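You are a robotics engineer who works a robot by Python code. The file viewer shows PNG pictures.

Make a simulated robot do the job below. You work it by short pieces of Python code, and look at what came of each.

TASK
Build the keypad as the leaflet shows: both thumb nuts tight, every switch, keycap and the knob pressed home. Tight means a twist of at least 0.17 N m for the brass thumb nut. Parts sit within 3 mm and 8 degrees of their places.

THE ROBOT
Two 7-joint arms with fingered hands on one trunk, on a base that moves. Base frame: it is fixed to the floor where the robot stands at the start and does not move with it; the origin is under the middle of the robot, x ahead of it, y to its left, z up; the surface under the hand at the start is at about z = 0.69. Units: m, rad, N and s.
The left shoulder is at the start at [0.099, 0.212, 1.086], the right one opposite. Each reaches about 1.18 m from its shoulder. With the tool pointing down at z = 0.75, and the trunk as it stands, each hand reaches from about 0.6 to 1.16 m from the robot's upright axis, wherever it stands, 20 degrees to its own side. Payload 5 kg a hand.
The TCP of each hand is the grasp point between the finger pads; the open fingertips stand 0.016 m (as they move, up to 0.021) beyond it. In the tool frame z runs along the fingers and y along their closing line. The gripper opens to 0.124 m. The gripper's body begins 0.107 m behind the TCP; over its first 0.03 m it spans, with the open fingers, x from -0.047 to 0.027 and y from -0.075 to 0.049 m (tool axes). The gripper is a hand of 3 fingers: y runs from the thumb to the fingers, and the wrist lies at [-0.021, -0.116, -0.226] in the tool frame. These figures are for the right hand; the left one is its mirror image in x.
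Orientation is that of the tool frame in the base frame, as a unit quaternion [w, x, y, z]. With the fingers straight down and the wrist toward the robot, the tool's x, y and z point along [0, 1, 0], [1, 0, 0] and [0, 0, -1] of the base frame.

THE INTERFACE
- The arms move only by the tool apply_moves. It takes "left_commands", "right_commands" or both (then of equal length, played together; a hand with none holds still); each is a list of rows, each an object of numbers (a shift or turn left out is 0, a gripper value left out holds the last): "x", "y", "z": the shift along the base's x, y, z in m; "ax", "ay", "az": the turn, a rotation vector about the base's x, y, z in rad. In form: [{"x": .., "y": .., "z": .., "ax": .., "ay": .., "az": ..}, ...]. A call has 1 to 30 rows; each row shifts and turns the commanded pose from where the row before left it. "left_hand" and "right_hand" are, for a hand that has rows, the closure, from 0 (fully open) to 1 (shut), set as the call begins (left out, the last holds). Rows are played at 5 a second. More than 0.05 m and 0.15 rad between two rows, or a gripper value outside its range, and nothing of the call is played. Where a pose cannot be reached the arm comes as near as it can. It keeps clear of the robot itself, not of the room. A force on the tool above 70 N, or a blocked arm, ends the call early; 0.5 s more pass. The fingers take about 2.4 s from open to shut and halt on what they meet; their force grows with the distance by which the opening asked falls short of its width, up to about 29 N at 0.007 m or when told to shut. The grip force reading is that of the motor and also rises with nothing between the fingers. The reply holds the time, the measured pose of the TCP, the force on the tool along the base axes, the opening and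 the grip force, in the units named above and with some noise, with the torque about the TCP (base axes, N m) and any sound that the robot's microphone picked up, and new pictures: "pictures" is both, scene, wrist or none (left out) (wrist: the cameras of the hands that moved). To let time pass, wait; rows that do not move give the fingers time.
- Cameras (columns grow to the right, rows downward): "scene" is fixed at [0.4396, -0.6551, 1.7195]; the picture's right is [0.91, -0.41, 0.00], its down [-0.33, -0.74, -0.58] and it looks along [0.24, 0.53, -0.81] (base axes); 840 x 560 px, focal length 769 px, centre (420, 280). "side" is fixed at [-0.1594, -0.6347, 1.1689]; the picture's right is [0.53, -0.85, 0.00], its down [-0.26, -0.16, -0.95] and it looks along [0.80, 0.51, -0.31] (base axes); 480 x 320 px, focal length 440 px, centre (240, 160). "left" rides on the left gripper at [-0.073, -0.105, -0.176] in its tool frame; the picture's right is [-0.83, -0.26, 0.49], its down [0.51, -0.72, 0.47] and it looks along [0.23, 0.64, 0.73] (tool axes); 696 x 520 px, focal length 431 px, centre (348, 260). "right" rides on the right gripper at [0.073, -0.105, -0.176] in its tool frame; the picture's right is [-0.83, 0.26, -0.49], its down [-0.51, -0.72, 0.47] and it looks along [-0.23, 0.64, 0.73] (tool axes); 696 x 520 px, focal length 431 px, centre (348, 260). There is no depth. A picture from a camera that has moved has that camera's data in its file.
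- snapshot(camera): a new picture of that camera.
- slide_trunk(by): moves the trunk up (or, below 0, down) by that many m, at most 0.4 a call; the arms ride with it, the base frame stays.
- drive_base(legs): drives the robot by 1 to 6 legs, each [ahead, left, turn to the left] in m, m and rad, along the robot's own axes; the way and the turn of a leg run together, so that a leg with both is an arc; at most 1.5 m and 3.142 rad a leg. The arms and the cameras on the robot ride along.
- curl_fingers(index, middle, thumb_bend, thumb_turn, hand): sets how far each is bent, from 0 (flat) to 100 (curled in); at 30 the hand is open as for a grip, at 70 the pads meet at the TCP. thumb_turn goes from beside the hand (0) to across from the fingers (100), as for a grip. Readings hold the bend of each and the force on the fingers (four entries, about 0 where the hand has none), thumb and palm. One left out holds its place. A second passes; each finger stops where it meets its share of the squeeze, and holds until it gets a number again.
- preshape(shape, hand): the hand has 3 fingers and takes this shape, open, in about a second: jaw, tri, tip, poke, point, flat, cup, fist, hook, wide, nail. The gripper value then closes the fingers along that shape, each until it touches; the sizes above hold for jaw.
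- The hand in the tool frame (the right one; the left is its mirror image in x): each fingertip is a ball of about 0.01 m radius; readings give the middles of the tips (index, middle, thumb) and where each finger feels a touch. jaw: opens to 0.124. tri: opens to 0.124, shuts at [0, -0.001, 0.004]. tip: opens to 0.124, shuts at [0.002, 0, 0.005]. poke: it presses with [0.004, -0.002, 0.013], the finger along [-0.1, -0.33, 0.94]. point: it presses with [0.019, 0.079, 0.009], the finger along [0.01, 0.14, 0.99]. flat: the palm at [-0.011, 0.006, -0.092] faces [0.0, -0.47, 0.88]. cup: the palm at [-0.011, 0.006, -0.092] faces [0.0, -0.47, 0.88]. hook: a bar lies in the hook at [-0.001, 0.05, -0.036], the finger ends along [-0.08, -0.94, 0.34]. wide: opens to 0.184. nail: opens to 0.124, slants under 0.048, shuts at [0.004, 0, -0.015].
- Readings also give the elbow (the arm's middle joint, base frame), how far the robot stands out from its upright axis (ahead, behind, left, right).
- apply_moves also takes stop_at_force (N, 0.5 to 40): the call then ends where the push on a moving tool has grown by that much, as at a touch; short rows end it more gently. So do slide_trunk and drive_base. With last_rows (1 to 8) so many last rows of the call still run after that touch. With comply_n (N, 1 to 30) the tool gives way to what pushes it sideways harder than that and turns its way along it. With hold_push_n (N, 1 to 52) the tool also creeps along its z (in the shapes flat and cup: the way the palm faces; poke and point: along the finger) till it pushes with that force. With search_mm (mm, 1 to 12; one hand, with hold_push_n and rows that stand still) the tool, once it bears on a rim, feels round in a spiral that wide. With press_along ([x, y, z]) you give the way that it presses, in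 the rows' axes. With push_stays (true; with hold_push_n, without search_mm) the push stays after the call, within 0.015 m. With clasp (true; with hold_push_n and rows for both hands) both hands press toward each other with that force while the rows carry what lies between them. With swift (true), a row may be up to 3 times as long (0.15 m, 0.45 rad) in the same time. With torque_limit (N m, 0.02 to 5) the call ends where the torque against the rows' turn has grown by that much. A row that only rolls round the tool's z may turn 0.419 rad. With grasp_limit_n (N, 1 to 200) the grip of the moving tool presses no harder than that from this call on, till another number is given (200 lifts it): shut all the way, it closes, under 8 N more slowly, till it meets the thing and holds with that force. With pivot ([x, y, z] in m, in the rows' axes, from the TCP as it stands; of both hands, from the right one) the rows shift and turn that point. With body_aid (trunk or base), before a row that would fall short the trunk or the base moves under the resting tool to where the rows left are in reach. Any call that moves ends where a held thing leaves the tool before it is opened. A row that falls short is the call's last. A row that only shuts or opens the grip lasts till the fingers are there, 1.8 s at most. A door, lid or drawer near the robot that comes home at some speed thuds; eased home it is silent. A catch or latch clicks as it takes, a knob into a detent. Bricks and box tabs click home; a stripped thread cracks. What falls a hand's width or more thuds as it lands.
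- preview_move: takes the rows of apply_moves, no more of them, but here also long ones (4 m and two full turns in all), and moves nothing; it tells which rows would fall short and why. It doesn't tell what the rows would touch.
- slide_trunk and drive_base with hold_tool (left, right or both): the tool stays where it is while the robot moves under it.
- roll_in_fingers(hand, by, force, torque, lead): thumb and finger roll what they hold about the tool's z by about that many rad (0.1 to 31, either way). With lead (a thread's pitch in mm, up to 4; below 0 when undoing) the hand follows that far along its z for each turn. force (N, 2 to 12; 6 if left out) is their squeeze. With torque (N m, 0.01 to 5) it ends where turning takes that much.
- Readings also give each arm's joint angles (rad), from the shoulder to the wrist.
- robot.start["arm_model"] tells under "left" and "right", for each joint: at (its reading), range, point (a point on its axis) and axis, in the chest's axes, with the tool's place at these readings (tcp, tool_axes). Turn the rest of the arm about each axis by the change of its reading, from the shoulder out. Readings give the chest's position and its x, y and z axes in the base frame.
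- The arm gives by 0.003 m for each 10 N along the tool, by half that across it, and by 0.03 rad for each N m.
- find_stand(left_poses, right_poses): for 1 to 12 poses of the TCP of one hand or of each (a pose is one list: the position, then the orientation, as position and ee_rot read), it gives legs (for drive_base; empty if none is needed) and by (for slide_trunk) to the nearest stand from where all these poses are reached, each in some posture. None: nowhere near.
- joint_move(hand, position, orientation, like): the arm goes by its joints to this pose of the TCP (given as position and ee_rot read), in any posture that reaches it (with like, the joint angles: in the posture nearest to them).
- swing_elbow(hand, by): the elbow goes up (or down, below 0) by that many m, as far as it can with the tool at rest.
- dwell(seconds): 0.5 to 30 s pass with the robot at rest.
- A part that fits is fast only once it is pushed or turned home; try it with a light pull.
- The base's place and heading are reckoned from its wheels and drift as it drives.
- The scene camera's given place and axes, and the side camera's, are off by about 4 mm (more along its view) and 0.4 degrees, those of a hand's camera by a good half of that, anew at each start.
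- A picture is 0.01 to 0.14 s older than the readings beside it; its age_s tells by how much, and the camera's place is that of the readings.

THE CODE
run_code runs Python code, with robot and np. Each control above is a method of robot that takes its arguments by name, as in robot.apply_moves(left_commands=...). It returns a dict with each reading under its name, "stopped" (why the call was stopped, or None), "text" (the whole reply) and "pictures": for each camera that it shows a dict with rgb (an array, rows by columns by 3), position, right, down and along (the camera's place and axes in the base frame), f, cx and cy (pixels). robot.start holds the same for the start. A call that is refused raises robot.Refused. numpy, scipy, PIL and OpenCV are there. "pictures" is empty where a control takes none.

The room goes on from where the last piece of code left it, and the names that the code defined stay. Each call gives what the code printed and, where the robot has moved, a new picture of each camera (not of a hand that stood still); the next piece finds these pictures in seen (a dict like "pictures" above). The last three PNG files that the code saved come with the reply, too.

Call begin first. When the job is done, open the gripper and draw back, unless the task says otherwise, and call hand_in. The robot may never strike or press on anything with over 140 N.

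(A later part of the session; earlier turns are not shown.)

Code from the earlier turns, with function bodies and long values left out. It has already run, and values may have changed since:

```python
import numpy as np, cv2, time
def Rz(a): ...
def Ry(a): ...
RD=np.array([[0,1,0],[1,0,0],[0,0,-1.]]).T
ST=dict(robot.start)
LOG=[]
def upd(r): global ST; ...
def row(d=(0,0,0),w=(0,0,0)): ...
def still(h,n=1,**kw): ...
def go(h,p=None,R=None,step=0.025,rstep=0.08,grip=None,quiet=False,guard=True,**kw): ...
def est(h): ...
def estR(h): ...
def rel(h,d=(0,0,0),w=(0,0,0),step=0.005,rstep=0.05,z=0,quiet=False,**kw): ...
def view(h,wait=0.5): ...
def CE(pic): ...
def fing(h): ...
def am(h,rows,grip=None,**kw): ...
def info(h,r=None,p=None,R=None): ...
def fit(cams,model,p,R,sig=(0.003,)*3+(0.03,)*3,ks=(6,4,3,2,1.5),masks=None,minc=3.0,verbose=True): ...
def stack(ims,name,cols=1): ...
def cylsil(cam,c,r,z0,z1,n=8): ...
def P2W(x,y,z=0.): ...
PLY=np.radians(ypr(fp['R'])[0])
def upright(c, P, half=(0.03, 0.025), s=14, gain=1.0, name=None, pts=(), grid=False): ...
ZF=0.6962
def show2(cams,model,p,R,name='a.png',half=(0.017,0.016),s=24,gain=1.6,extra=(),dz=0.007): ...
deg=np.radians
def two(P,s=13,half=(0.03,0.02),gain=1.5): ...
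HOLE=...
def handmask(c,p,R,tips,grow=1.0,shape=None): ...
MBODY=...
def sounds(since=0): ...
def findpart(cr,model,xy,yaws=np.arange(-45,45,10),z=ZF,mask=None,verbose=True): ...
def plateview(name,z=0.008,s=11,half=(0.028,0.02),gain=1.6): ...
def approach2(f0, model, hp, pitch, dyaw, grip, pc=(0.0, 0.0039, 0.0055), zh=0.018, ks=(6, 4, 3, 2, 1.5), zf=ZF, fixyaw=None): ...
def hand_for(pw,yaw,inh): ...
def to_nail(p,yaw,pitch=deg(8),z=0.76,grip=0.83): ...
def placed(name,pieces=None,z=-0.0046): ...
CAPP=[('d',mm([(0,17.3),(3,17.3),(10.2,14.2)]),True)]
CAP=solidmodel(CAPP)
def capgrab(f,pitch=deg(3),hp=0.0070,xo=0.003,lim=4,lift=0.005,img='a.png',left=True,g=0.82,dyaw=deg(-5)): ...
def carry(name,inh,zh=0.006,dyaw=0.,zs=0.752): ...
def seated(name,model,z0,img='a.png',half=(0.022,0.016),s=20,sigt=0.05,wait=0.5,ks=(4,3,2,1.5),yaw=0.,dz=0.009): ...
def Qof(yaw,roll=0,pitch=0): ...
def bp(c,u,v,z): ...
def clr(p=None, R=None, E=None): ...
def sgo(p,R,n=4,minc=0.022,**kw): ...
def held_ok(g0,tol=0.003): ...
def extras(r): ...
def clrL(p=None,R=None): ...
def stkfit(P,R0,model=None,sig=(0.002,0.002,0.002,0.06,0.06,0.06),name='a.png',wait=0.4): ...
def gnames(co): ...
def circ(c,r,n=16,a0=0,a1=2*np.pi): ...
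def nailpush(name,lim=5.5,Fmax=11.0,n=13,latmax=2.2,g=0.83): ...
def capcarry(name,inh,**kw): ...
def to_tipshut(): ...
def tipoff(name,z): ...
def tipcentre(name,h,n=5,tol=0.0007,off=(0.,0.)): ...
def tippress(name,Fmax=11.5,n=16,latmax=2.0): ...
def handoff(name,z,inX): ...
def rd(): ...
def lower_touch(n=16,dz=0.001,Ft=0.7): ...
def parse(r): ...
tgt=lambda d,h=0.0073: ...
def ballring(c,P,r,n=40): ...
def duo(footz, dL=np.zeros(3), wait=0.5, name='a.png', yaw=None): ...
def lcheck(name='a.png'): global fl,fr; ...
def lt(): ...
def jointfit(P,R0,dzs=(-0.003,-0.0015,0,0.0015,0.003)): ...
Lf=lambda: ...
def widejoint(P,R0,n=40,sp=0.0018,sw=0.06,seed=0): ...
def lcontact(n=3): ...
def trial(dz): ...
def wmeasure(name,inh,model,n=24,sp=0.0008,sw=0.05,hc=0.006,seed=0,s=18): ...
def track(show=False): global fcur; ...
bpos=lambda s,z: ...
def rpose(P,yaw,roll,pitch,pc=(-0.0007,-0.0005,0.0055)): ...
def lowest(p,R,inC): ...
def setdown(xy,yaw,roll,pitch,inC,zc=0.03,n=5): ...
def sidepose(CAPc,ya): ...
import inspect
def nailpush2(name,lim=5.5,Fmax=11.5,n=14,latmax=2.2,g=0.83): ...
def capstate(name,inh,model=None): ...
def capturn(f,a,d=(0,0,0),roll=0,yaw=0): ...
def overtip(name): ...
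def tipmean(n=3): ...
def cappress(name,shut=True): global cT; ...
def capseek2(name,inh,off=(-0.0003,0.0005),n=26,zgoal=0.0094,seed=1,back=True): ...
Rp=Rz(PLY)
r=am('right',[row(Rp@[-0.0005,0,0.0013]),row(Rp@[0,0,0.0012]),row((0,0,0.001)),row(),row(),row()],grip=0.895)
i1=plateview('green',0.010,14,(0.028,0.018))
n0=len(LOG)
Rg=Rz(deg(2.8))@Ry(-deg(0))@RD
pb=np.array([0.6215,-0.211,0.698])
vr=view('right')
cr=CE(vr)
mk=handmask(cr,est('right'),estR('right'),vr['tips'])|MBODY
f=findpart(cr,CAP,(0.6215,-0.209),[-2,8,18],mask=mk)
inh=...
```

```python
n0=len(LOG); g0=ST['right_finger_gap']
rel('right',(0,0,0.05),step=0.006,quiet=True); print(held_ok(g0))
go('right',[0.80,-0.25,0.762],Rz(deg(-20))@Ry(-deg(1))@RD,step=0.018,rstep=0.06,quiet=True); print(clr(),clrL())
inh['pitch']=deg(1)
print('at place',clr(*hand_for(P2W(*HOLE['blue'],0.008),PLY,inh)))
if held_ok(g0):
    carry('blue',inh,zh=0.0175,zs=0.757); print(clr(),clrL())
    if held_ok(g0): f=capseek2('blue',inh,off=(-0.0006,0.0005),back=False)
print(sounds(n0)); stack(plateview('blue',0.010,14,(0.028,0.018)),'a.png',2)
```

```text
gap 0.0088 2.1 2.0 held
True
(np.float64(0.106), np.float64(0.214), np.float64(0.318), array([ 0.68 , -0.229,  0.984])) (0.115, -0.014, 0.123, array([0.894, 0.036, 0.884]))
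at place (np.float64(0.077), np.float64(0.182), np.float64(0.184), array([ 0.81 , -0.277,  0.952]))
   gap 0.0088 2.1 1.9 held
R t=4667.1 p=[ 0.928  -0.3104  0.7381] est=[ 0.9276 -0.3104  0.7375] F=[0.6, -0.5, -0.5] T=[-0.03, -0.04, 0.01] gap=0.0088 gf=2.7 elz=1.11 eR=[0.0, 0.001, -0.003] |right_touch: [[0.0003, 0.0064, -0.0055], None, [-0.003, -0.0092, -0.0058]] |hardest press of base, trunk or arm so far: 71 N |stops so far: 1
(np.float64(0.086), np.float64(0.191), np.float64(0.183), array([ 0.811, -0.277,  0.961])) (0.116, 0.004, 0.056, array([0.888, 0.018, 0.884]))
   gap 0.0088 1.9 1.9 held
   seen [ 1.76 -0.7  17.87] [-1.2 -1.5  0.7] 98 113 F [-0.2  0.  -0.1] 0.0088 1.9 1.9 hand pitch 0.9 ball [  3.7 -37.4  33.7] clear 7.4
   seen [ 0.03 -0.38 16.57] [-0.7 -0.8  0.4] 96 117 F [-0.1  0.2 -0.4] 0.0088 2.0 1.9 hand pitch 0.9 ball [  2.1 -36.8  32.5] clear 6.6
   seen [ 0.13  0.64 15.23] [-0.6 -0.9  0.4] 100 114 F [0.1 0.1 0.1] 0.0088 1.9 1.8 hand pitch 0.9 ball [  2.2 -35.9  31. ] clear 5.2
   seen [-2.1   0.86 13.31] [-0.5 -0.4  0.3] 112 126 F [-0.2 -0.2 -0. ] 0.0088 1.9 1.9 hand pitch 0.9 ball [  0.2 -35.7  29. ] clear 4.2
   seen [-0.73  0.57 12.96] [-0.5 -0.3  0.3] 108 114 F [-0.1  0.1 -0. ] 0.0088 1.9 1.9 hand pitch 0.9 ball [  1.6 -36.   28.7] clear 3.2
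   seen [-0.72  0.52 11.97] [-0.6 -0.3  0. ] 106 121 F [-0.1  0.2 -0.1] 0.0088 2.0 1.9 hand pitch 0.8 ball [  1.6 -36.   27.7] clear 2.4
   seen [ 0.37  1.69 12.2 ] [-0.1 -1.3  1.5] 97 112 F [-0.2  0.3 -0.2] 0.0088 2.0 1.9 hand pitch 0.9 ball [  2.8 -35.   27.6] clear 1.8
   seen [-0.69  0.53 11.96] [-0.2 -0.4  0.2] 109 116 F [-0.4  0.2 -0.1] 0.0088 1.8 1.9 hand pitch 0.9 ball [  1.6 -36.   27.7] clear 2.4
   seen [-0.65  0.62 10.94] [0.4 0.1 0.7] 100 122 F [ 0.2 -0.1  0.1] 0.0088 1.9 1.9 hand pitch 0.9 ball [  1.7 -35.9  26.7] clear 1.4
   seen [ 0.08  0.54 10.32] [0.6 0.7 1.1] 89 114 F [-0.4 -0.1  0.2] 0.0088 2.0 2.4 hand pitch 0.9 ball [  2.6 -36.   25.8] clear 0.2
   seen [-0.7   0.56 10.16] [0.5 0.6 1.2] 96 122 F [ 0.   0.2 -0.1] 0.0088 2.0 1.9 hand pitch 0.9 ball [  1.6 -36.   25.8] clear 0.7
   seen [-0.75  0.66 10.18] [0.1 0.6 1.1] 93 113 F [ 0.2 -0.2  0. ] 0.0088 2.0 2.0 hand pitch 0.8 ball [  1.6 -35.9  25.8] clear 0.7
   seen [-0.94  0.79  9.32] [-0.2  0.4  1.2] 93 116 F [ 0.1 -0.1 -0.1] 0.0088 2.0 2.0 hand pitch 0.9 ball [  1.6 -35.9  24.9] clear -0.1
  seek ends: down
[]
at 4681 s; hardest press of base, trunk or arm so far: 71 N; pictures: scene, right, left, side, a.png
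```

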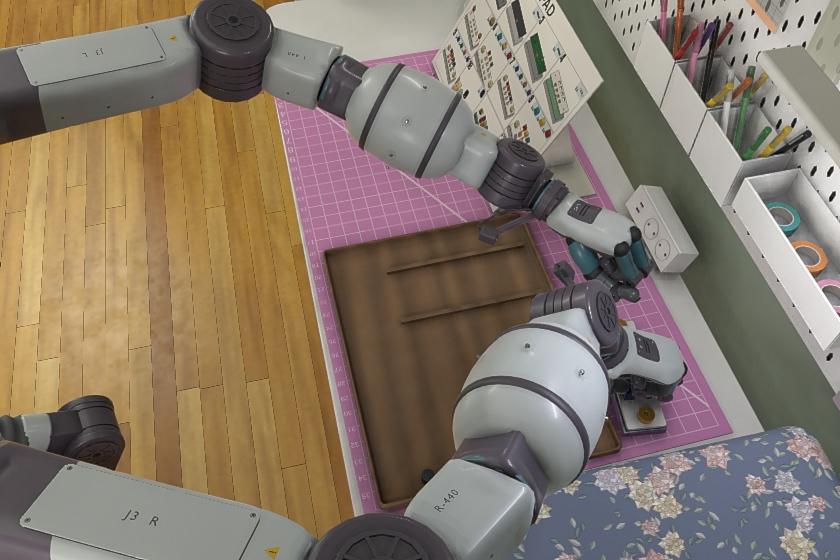

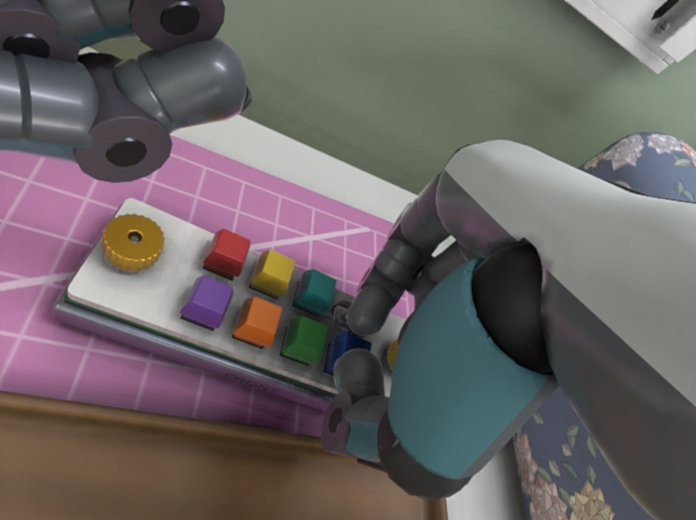

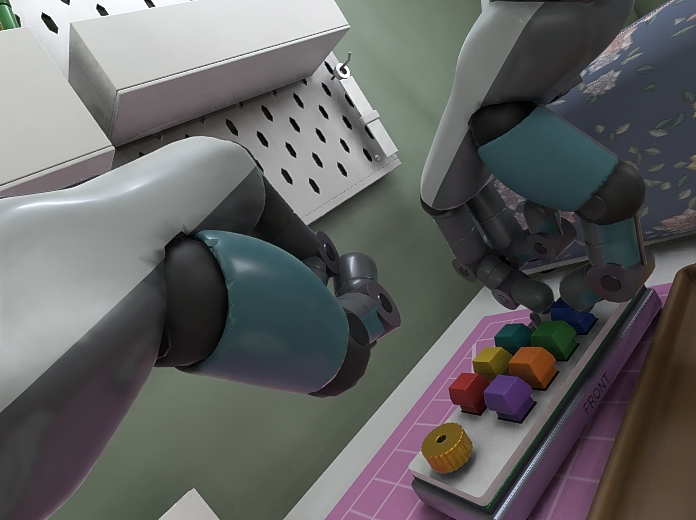

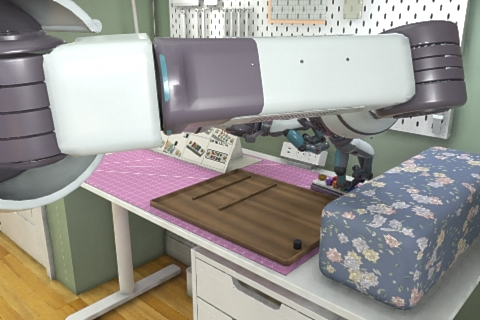

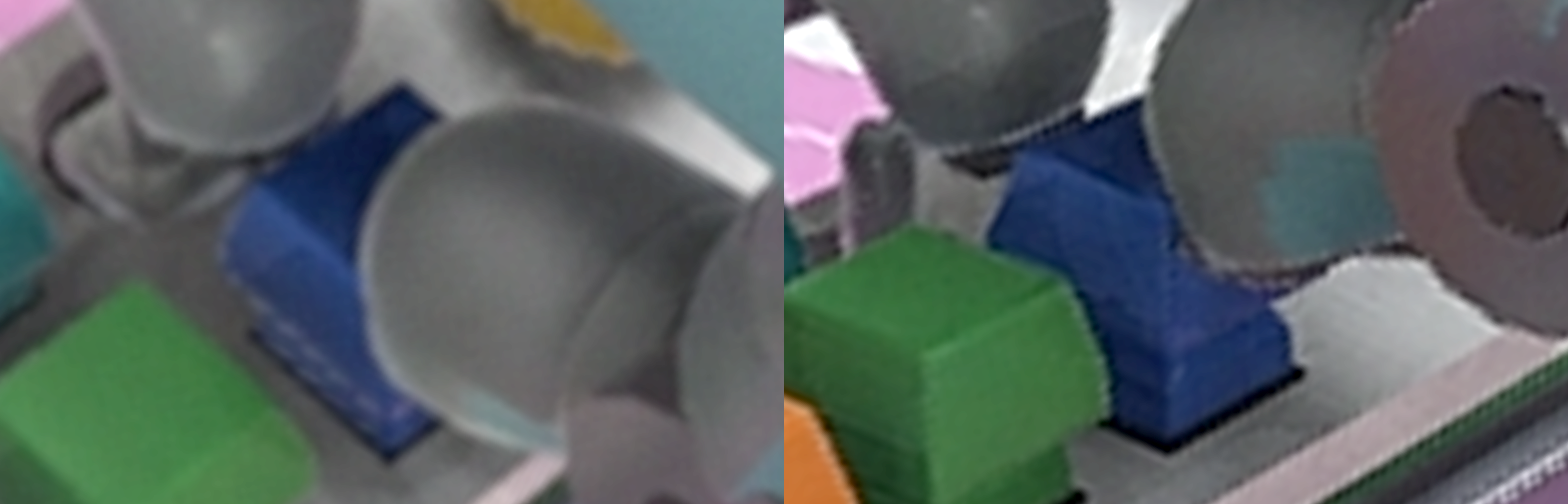

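```python
n0=len(LOG); Rp=Rz(PLY)
capturn(f,0,(0.0002,-0.0001,-0.0007)); f=capstate('blue',inh)
if np.abs(f['F']).max()<1.5:
    r=am('right',[row(),row(Rp@[0,0,0.0012]),row((0,0,0.0015)),row(),row(),row()],grip=0.89); print(ST['right_mean force'],ST['right_finger_gap'],ST['right_finger forces'],extras(r))
    if max(ST['right_finger forces'])<0.6 and not sounds(n0):
        rel('right',Rp@[-0.001,0,0.012],step=0.002,quiet=True); rel('right',(0,0,0.02),step=0.006,quiet=True)
        f=seated('blue',CAP,0.0072,img=None)
print(sounds(n0)); stack(plateview('blue',0.010,14,(0.028,0.018)),'a.png',2)
```

```text
seen [-0.61  0.7   8.99] [0.5 4.1 2. ] 90 115 F [-1.  -0.3  0.1] 0.0088 1.7 2.2 hand pitch 0.9 ball [  2.  -33.9  24.8] clear -0.4
[0.23, 0.2, -0.33] 0.0129 [0.0, 0.0, 0.0, 0.0, 0.0, 0.0] []
  blue sits at [-0.67  0.69  7.3 ] [0.7 2.4 1.8] inl 142 170 plate [523, 514] [-0.4  0.4]
[]
at 4687 s; hardest press of base, trunk or arm so far: 71 N; pictures: scene, right, side, a.png
```

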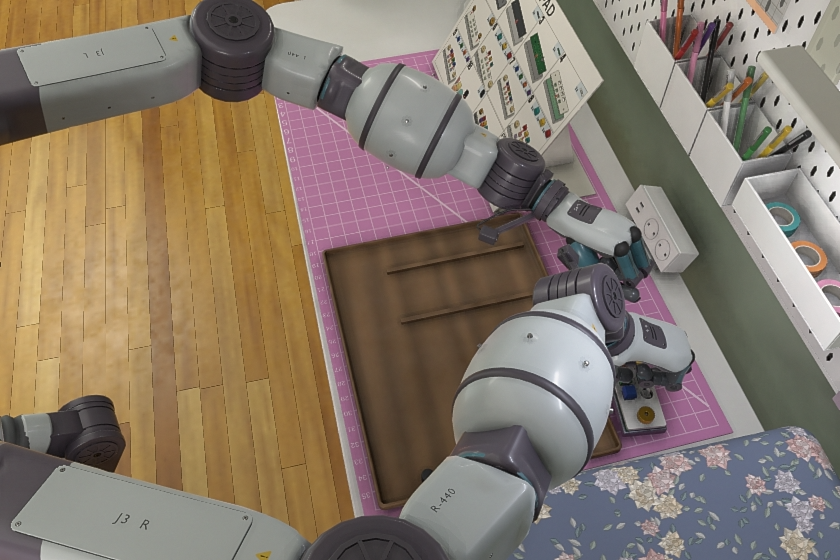

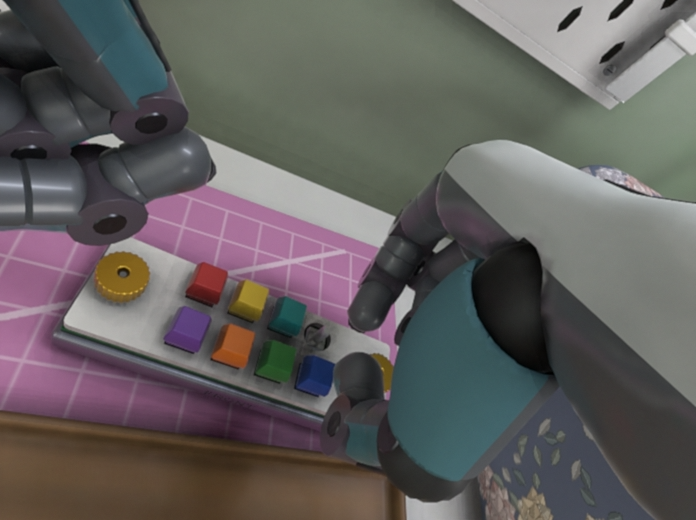

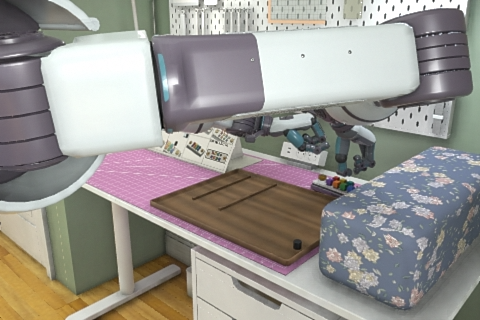

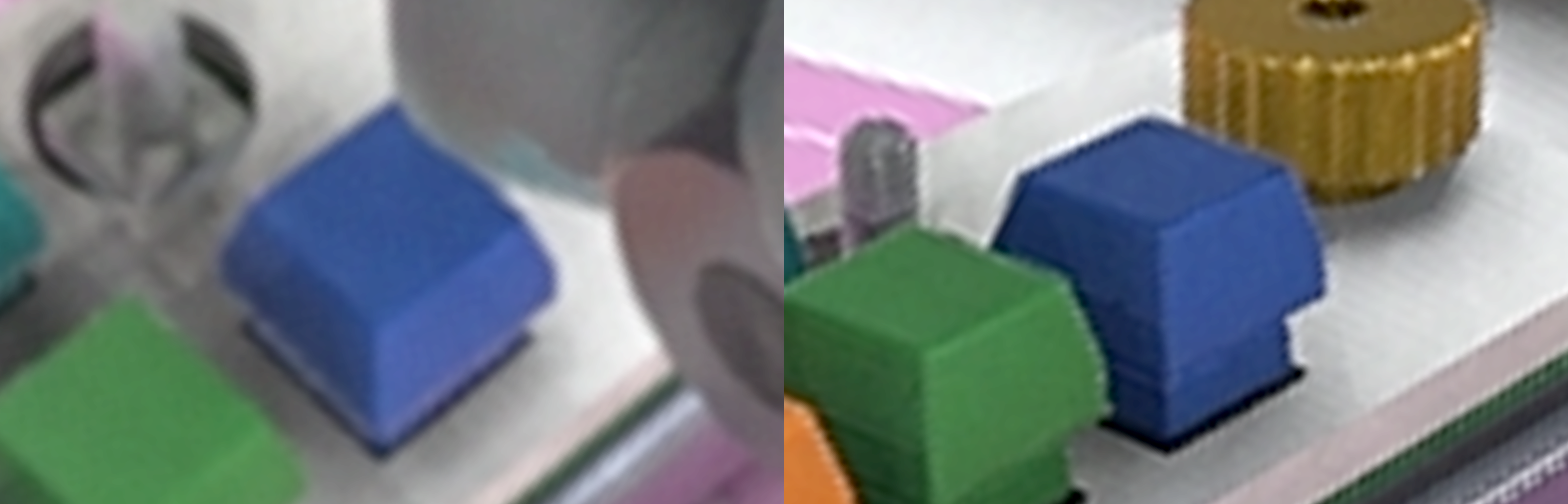

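```python
n0=len(LOG)
placed('blue',CAPP,0.0068)
why=cappress('blue')
f=seated('blue',CAP,0.0068,img=None); print(sounds(n0))
stack(plateview('blue',0.010,12,(0.032,0.021)),'a.png',2)
```

```text
[[3.9, 8.0, 5.4], [-0.5, -8.4, 3.8]]
  stage 1 gap to cover 0.112 table 0.225 bin 0.183 elbow [0.4623, -0.5231, 1.118] 
  stage 2 gap to cover 0.109 table 0.221 bin 0.182 elbow [0.4658, -0.5194, 1.1142] 
  stage 3 gap to cover 0.106 table 0.217 bin 0.181 elbow [0.4694, -0.5213, 1.1144] 
  stage 4 gap to cover 0.104 table 0.213 bin 0.181 elbow [0.4683, -0.516, 1.1127] 
(0.116, 0.004, 0.055, array([0.888, 0.018, 0.884]))
   tips off [-2.  -0.1  2.7] F [-0.2  0.4 -0.1] 0.0 0.1
   tips off [0.2 0.  1.6] F [ 0.  -0.1  0. ] 0.1 0.0
   tips off [ 0.3 -0.   0.1] F [-0.1  0.2  0.2] 0.0 0.1
   tips off [ 0.3 -0.   3.1] F [ 0.   0.1 -0. ] 0.0 0.1
   tips off [-0.8  0.1  0.7] F [ 0.  -0.1  0.8] 0.0 0.0
   tips off [-0.7 -0.   0.6] F [-0.2 -0.1  0.5] 0.0 0.0
True (0.116, 0.004, 0.052, array([0.888, 0.018, 0.884])) []
   F [-0.2  0.2 -0.3] 0.0 0.0 z 32.9 [[4.0, 8.0, 5.0], [-0.0, -8.0, 4.0]] []
   F [-0.3 -0.2  0.9] 0.1 0.0 z 32.2 [[4.0, 8.0, 5.0], [-0.0, -8.0, 4.0]] []
   F [0.1 0.3 1.6] 0.0 0.0 z 31.4 [[4.0, 8.0, 5.0], [-0.0, -8.0, 4.0]] []
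   F [ 0.1 -0.3  3.5] 0.1 0.1 z 31.1 [[4.0, 8.0, 5.0], [-0.0, -8.0, 4.0]] []
   F [0.4 0.2 5.3] 9.4 0.0 z 30.9 [[4.0, 6.0, 6.0], [-0.0, -8.0, 4.0]] []
   F [0.2 0.  6.7] 10.8 0.1 z 30.7 [[4.0, 6.0, 6.0], [-0.0, -8.0, 4.0]] []
   F [-0.  -0.6  8.4] 12.0 0.0 z 30.5 [[4.0, 6.0, 6.0], [-0.0, -8.0, 4.0]] ['heard: snap']
  press ends: sound [('time_s: 4711.1', 'heard: snap')]
  blue sits at [-0.4   0.46  7.14] [0.  1.7 0.7] inl 144 174 plate [547, 520] [-0.4  0.4]
[('time_s: 4711.1', 'heard: snap')]
at 4714 s; hardest press of base, trunk or arm so far: 71 N; pictures: scene, right, side, a.png
```

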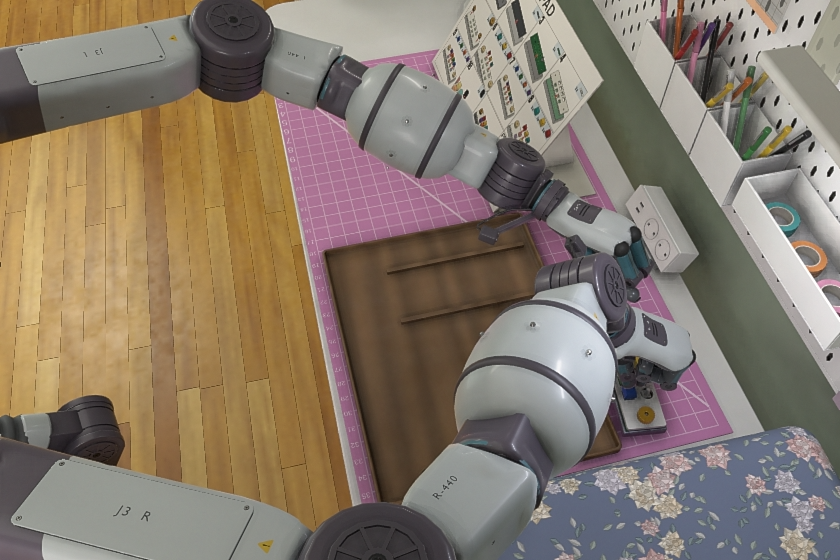

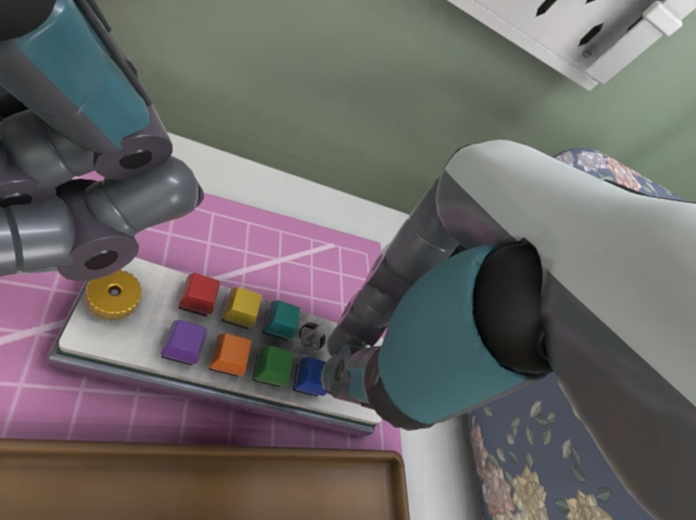

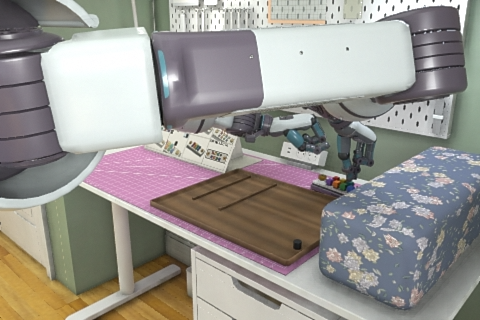

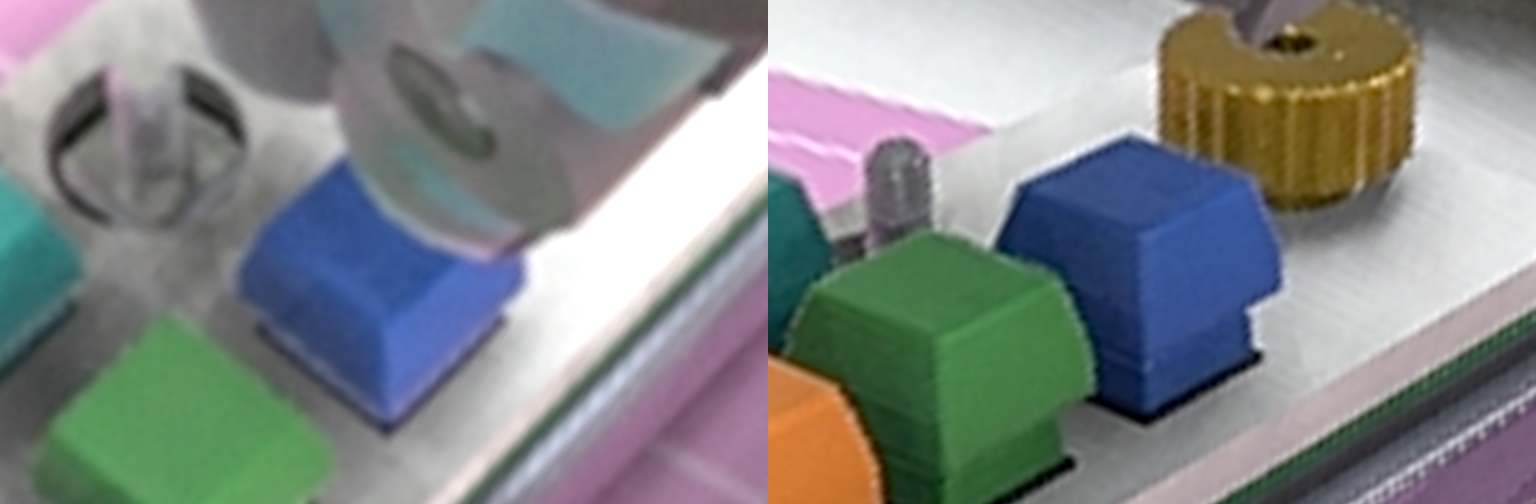

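```python
n0=len(LOG)
go('right',[*est('right')[:2],0.79],estR('right'),step=0.008,quiet=True)
still('right',5,grip=0.76)
go('right',[0.82,-0.26,0.80],Qof(-30,0,0)@RD,step=0.025,quiet=True); print(clr(),clrL())
sgo(np.array([0.70,-0.24,0.81]),Qof(-40,0,0)@RD,step=0.02); print(clrL())
for yw in (-10,-25,-40,-55,-70):
    for ro in (0,-8):
        print(yw,ro,np.round(clr(np.array([0.612,-0.297,0.703]),Qof(yw,ro,0)@RD)[:3],3))
print(sounds(n0))
```

```text
(np.float64(0.138), np.float64(0.254), np.float64(0.294), array([ 0.707, -0.219,  1.024])) (0.116, 0.004, 0.113, array([0.888, 0.018, 0.884]))
  stage 1 gap to cover 0.140 table 0.257 bin 0.323 elbow [0.4258, -0.5594, 1.1354] 
  stage 2 gap to cover 0.142 table 0.261 bin 0.352 elbow [0.4215, -0.5632, 1.1316] 
  stage 3 gap to cover 0.144 table 0.263 bin 0.380 elbow [0.4153, -0.5693, 1.1329] 
  stage 4 gap to cover 0.143 table 0.266 bin 0.408 elbow [0.4097, -0.5745, 1.1262] 
(0.116, 0.004, 0.154, array([0.888, 0.018, 0.884]))
-10 0 [0.047 0.159 0.491]
-10 -8 [0.06  0.16  0.492]
-25 0 [0.06  0.159 0.493]
-25 -8 [0.062 0.16  0.485]
-40 0 [0.061 0.159 0.487]
-40 -8 [0.069 0.16  0.472]
-55 0 [0.068 0.159 0.474]
-55 -8 [0.072 0.16  0.452]
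-70 0 [0.071 0.159 0.454]
-70 -8 [0.075 0.16  0.427]
[]
at 4722 s; hardest press of base, trunk or arm so far: 71 N; pictures: scene, right, side
```

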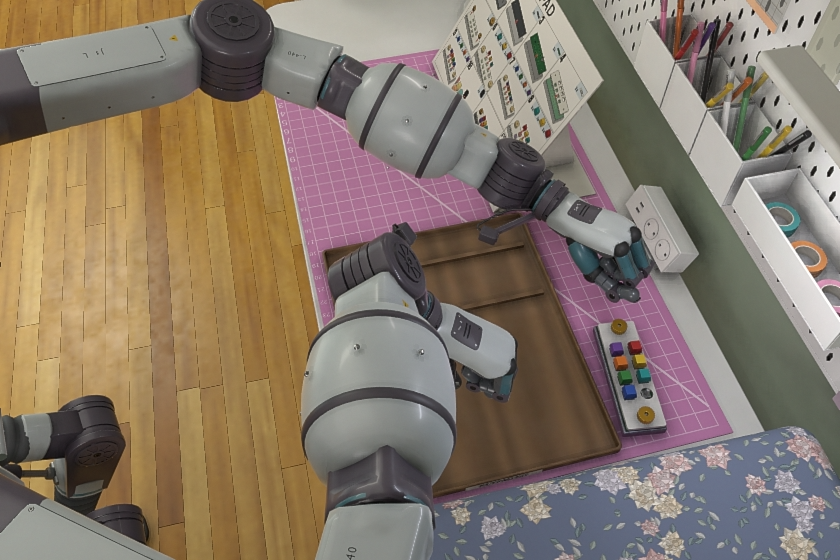

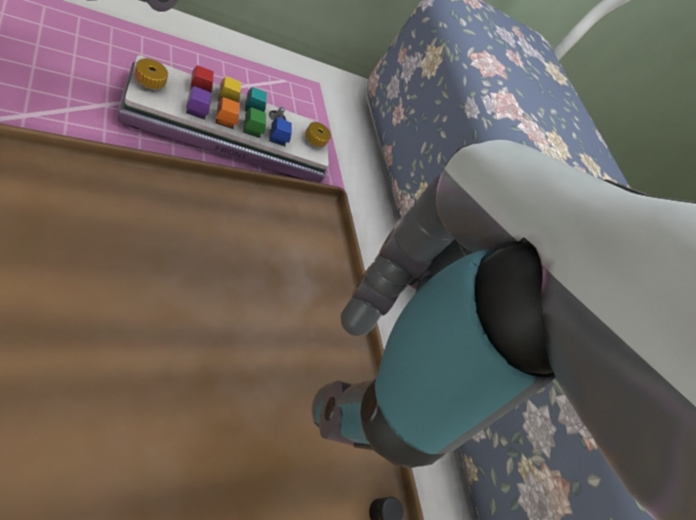

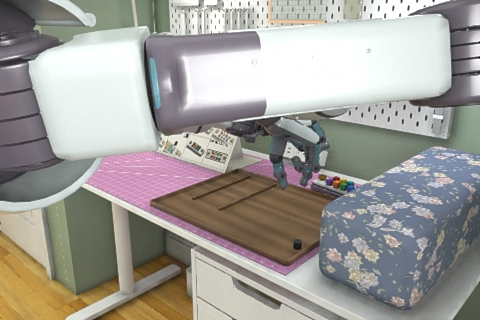

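```python
n0=len(LOG)
upd(robot.preshape(shape='nail',hand='right')); still('right',8,grip=0.78)
RK=Qof(-25,0,0)@RD
r=sgo(np.array([0.612,-0.297,0.80]),RK,step=0.015,minc=0.04)
r=sgo(np.array([0.612,-0.297,0.755]),RK,n=3,step=0.008,minc=0.04,stop_at_force=3); info('right')
print(clr(np.array([0.612,-0.297,0.703]),RK))
vr=view('right'); cr=CE(vr)
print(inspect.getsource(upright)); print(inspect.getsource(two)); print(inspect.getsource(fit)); print(sounds(n0))
```

```text
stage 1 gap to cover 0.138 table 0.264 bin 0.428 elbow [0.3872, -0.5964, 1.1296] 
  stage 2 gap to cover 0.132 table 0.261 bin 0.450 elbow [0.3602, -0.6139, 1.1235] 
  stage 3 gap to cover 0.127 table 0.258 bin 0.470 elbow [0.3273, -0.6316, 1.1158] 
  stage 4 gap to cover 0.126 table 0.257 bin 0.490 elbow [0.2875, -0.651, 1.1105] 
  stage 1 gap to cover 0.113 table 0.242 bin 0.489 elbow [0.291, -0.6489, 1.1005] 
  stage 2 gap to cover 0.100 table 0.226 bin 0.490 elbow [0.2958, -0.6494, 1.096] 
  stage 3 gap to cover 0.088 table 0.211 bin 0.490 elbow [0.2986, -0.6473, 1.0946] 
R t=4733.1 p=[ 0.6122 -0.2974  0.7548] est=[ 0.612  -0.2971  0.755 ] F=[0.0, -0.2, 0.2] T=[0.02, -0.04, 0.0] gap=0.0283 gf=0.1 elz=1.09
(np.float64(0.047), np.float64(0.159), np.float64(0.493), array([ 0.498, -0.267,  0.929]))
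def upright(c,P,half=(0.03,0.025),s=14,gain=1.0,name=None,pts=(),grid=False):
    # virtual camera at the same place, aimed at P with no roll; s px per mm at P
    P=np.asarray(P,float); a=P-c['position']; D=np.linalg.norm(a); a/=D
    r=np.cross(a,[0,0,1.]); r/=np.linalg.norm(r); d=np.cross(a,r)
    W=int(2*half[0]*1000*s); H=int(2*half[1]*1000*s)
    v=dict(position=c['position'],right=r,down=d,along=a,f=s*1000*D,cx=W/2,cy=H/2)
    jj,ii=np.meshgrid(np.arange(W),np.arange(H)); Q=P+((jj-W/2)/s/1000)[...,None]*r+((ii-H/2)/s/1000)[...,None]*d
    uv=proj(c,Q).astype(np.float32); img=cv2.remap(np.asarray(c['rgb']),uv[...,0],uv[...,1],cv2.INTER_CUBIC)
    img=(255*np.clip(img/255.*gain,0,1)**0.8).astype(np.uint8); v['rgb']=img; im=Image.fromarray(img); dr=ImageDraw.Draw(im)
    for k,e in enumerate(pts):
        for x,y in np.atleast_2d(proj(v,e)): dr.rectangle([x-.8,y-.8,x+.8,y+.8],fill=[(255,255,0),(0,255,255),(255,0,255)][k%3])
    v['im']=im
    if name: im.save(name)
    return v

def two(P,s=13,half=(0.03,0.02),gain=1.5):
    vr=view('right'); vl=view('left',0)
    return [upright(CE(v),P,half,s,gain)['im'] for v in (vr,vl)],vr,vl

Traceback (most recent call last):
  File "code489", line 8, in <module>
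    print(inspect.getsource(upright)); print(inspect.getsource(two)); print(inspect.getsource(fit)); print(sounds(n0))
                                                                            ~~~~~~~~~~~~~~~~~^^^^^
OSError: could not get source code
at 4734 s; hardest press of base, trunk or arm so far: 71 N; pictures: scene, right, side
```

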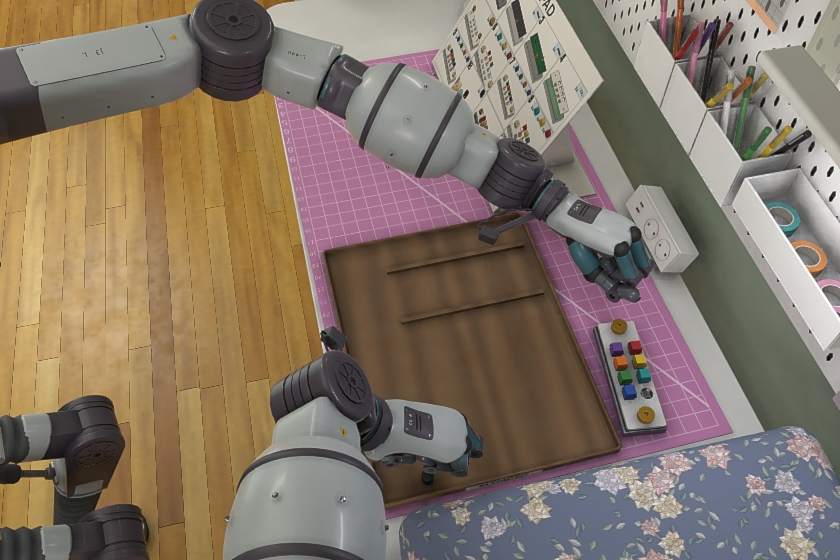

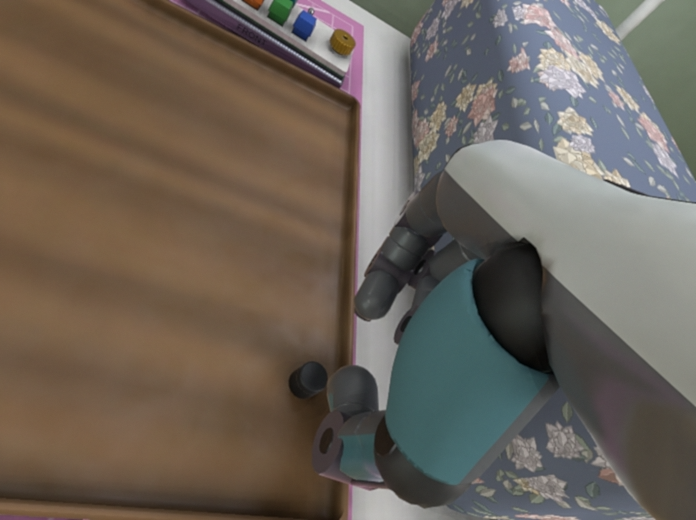

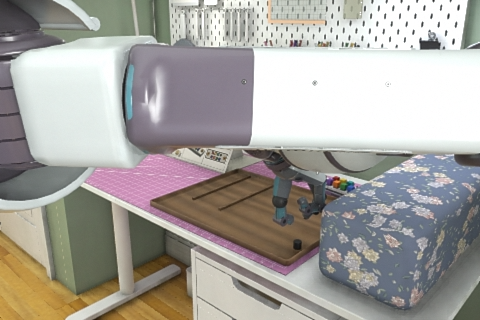

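```python
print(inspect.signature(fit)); 
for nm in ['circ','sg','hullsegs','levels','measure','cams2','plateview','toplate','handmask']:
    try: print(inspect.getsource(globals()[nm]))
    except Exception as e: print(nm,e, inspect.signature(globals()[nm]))
PK=bp(cr,308,380,ZF+0.009); print(PK)
v=upright(cr,PK,(0.025,0.022),24,3.0); v['im'].save('a.png')
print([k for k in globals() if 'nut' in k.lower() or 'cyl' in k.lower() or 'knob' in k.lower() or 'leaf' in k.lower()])
import os; print(sorted(os.listdir('.'))[:80])
```

```text
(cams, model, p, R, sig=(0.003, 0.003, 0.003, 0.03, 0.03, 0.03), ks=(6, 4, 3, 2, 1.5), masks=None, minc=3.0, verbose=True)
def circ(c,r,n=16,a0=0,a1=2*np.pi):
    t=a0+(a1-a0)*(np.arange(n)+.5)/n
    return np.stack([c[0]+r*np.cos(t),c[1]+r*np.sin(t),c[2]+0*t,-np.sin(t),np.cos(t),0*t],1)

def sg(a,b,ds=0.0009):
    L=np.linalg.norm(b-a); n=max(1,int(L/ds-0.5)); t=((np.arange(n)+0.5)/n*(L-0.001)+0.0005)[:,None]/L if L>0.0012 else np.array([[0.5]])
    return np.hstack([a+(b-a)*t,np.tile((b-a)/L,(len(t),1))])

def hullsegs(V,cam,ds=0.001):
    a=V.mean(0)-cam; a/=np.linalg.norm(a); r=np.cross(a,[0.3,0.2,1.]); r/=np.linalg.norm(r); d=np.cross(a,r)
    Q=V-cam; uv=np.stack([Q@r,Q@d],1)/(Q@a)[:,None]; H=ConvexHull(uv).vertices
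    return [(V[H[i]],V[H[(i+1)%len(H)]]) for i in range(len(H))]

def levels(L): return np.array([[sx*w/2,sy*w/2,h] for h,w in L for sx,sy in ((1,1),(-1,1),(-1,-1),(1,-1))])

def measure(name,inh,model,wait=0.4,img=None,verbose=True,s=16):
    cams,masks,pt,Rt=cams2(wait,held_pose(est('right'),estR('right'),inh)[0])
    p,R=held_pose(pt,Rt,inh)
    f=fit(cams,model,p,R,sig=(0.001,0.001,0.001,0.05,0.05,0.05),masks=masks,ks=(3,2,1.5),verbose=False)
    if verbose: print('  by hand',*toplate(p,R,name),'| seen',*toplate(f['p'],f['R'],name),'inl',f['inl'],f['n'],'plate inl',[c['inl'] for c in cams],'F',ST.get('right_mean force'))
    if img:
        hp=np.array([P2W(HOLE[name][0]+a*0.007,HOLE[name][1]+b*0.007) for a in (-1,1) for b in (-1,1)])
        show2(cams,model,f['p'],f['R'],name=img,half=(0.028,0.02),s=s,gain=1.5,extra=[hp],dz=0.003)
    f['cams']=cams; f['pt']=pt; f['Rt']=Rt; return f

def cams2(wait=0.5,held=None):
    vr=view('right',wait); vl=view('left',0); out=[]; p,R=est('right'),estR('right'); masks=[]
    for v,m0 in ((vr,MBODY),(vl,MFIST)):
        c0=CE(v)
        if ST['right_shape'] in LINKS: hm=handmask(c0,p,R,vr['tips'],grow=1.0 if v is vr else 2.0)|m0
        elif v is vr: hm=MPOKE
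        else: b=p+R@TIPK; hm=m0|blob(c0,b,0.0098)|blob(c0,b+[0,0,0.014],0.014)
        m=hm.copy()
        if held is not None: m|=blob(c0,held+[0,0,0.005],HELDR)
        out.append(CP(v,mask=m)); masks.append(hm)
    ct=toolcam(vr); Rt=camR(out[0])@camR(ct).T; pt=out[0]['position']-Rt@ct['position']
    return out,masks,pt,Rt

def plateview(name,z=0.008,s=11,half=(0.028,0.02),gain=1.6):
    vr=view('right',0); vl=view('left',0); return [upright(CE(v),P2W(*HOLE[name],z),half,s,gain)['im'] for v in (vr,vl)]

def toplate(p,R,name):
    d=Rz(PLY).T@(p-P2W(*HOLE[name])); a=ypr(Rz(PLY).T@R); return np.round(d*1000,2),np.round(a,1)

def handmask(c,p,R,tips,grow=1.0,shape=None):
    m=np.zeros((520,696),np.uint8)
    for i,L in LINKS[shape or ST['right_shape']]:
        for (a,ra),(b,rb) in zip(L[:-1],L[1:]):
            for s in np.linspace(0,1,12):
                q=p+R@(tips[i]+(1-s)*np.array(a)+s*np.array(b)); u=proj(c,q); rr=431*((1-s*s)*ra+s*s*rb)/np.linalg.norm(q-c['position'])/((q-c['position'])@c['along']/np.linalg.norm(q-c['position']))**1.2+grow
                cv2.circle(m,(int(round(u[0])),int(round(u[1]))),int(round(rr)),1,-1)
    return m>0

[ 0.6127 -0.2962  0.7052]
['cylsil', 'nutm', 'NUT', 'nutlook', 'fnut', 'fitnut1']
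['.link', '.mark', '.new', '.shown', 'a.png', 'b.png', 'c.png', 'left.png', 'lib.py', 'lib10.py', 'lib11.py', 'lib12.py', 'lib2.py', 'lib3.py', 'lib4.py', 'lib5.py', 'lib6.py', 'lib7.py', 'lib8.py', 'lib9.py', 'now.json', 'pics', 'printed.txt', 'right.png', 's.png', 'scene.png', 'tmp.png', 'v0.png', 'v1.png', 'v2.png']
at 4734 s; hardest press of base, trunk or arm so far: 71 N; pictures: a.png
```

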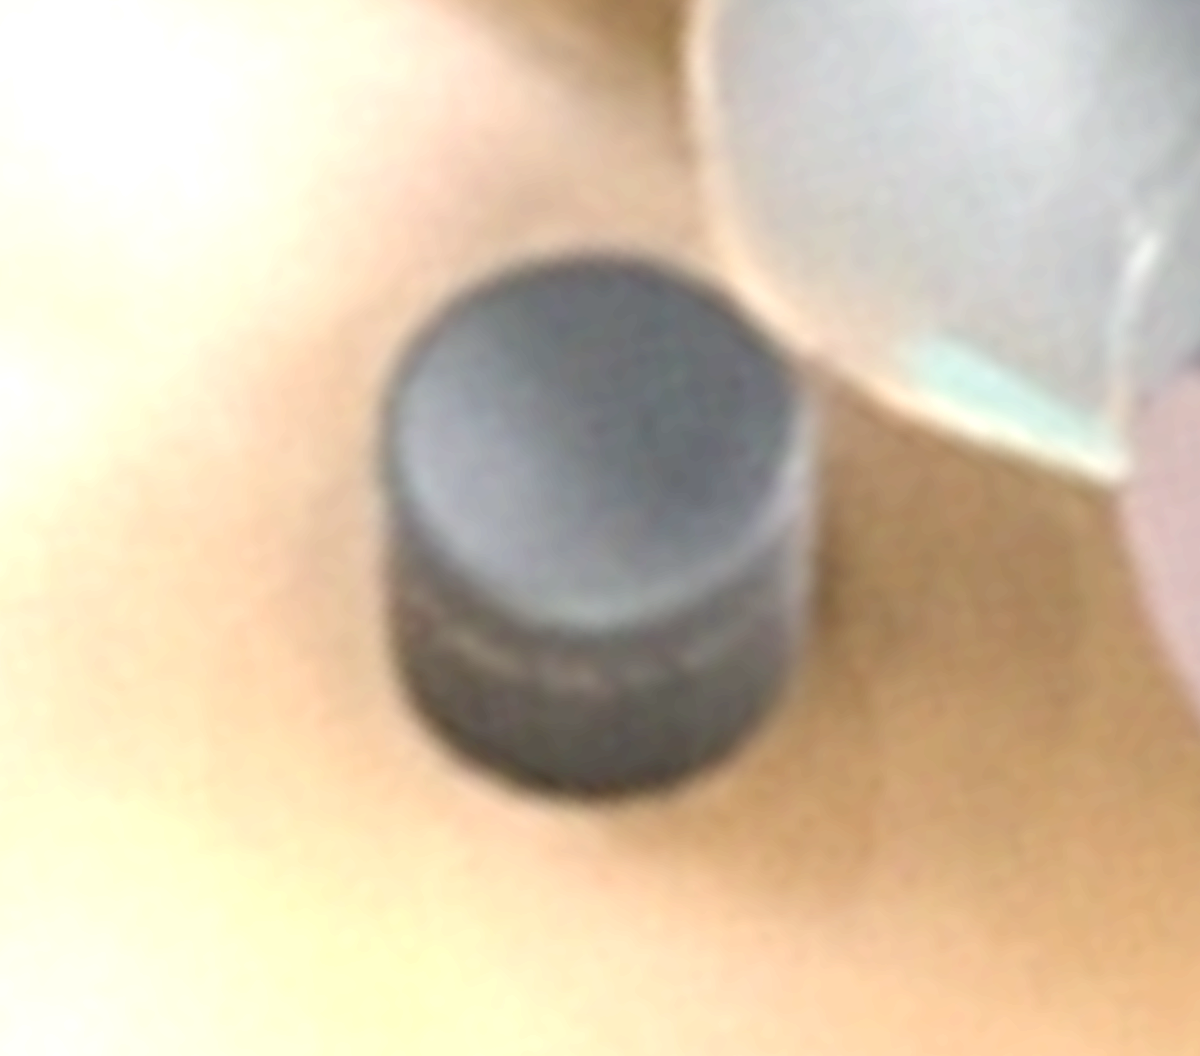

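```python
def knobm(r,h):
    def m(cam,ci=0):
        a=np.arctan2(cam[1],cam[0]); out=[circ((0,0,h),r,26,a+np.pi/2,a+1.5*np.pi)]
        out+=cylsil(cam,np.zeros(3),r,0.0005,h-0.0005,10)+[circ((0,0,0),r,24,a-1.45,a+1.45)]
        return out
    return m
mk=handmask(cr,est('right'),estR('right'),vr['tips'])|MBODY
best=[]
for r_ in (0.0085,0.00875,0.009,0.00925,0.0095):
    for h_ in (0.013,0.014,0.015,0.016,0.017,0.018):
        g=fit([cr],knobm(r_,h_),np.array([PK[0],PK[1],ZF]),np.eye(3),sig=(0.003,0.003,0.0001,0.001,0.001,0.001),masks=[mk],verbose=False,ks=(4,3,2,1.5))
        best.append((round(g['med'],3),g['inl'],g['n'],r_,h_,g['p']))
best.sort(key=lambda b:b[0])
for b in best[:6]: print(b)
RKN,HKN=best[0][3],best[0][4]; KNOB=knobm(RKN,HKN)
sd=robot.snapshot(camera='side')['pictures']['side']; sc_=robot.snapshot(camera='scene')['pictures']['scene']
ims=show2([cr],KNOB,best[0][5],np.eye(3),name=None,half=(0.02,0.02),s=14,gain=2.5)+show2([sd,sc_],KNOB,best[0][5],np.eye(3),name=None,half=(0.02,0.02),s=14,gain=2.0)
stack(ims,'a.png',3)
```

```text
(0.076, 58, 70, 0.00875, 0.016, array([ 0.6132, -0.2964,  0.6962]))
(0.105, 42, 70, 0.00875, 0.013, array([ 0.6132, -0.2964,  0.6962]))
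(0.124, 68, 70, 0.009, 0.015, array([ 0.6133, -0.2967,  0.6962]))
(0.143, 66, 70, 0.00925, 0.014, array([ 0.6134, -0.297 ,  0.6962]))
(0.168, 44, 65, 0.009, 0.018, array([ 0.6132, -0.2967,  0.6962]))
(0.191, 59, 70, 0.0085, 0.017, array([ 0.6132, -0.2961,  0.6962]))
at 4734 s; hardest press of base, trunk or arm so far: 71 N; pictures: a.png
```

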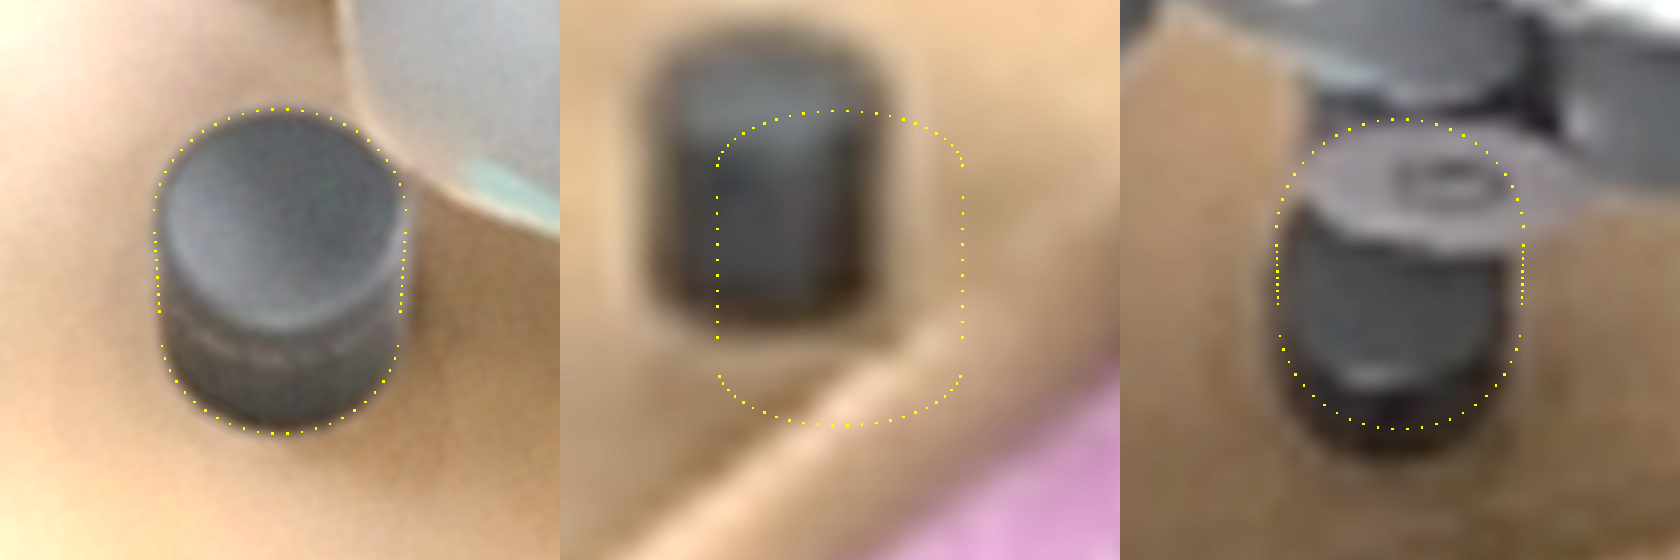

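```python
n0=len(LOG)
RKN,HKN=0.0089,0.0157; KNOB=knobm(RKN,HKN)
f=findpart(cr,KNOB,(0.6132,-0.2965),[0],mask=mk)
Q=Qof(-25,0,0); pc=np.array([-0.0012,0.0035,0.0055])
r=sgo(np.array([*f['p'][:2],ZF+0.0122+0.022])-Q@pc,RK,n=2,step=0.006,minc=0.035,stop_at_force=2.5,grip=0.80)
if r is not None:
    f=approach2(f,KNOB,0.0122,0.0,0.0,0.80,pc=tuple(pc),zh=0.016,fixyaw=deg(-25)); print(clr()); fing('right')
vr=view('right'); cr=CE(vr); stack(show2([cr],KNOB,f['p'],np.eye(3),name=None,half=(0.035,0.028),s=14,gain=2.0),'a.png',1); print(sounds(n0))
```

```text
part [ 0.6132 -0.2965  0.6962] yaw -3.0 inl 67 70
  stage 1 gap to cover 0.074 table 0.196 bin 0.489 elbow [0.3014, -0.6459, 1.0853] 
  stage 2 gap to cover 0.062 table 0.181 bin 0.490 elbow [0.3029, -0.6452, 1.0819] 
  part [ 0.6131 -0.2974  0.6962] yaw -3.0 inl 45 49
  part [ 0.6134 -0.2969  0.6962] yaw -5.3 inl 50 52
R t=4739.6 p=[ 0.6125 -0.2992  0.7027] est=[ 0.6129 -0.3004  0.7029] F=[-0.2, 0.1, -0.4] T=[0.0, 0.0, 0.0] gap=0.0242 gf=0.1 elz=1.07
(np.float64(0.043), np.float64(0.159), np.float64(0.491), array([ 0.499, -0.27 ,  0.929]))
  tips [[0.0046, 0.022, -0.0143], [-0.0129, -0.004, -0.0572], [0.0032, -0.025, -0.0158]] forces [0.0, 0.0, 0.0, 0.0, 0.0, 0.1] gap 0.0242 gf 0.1
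[]
at 4740 s; hardest press of base, trunk or arm so far: 71 N; pictures: scene, right, side, a.png
```

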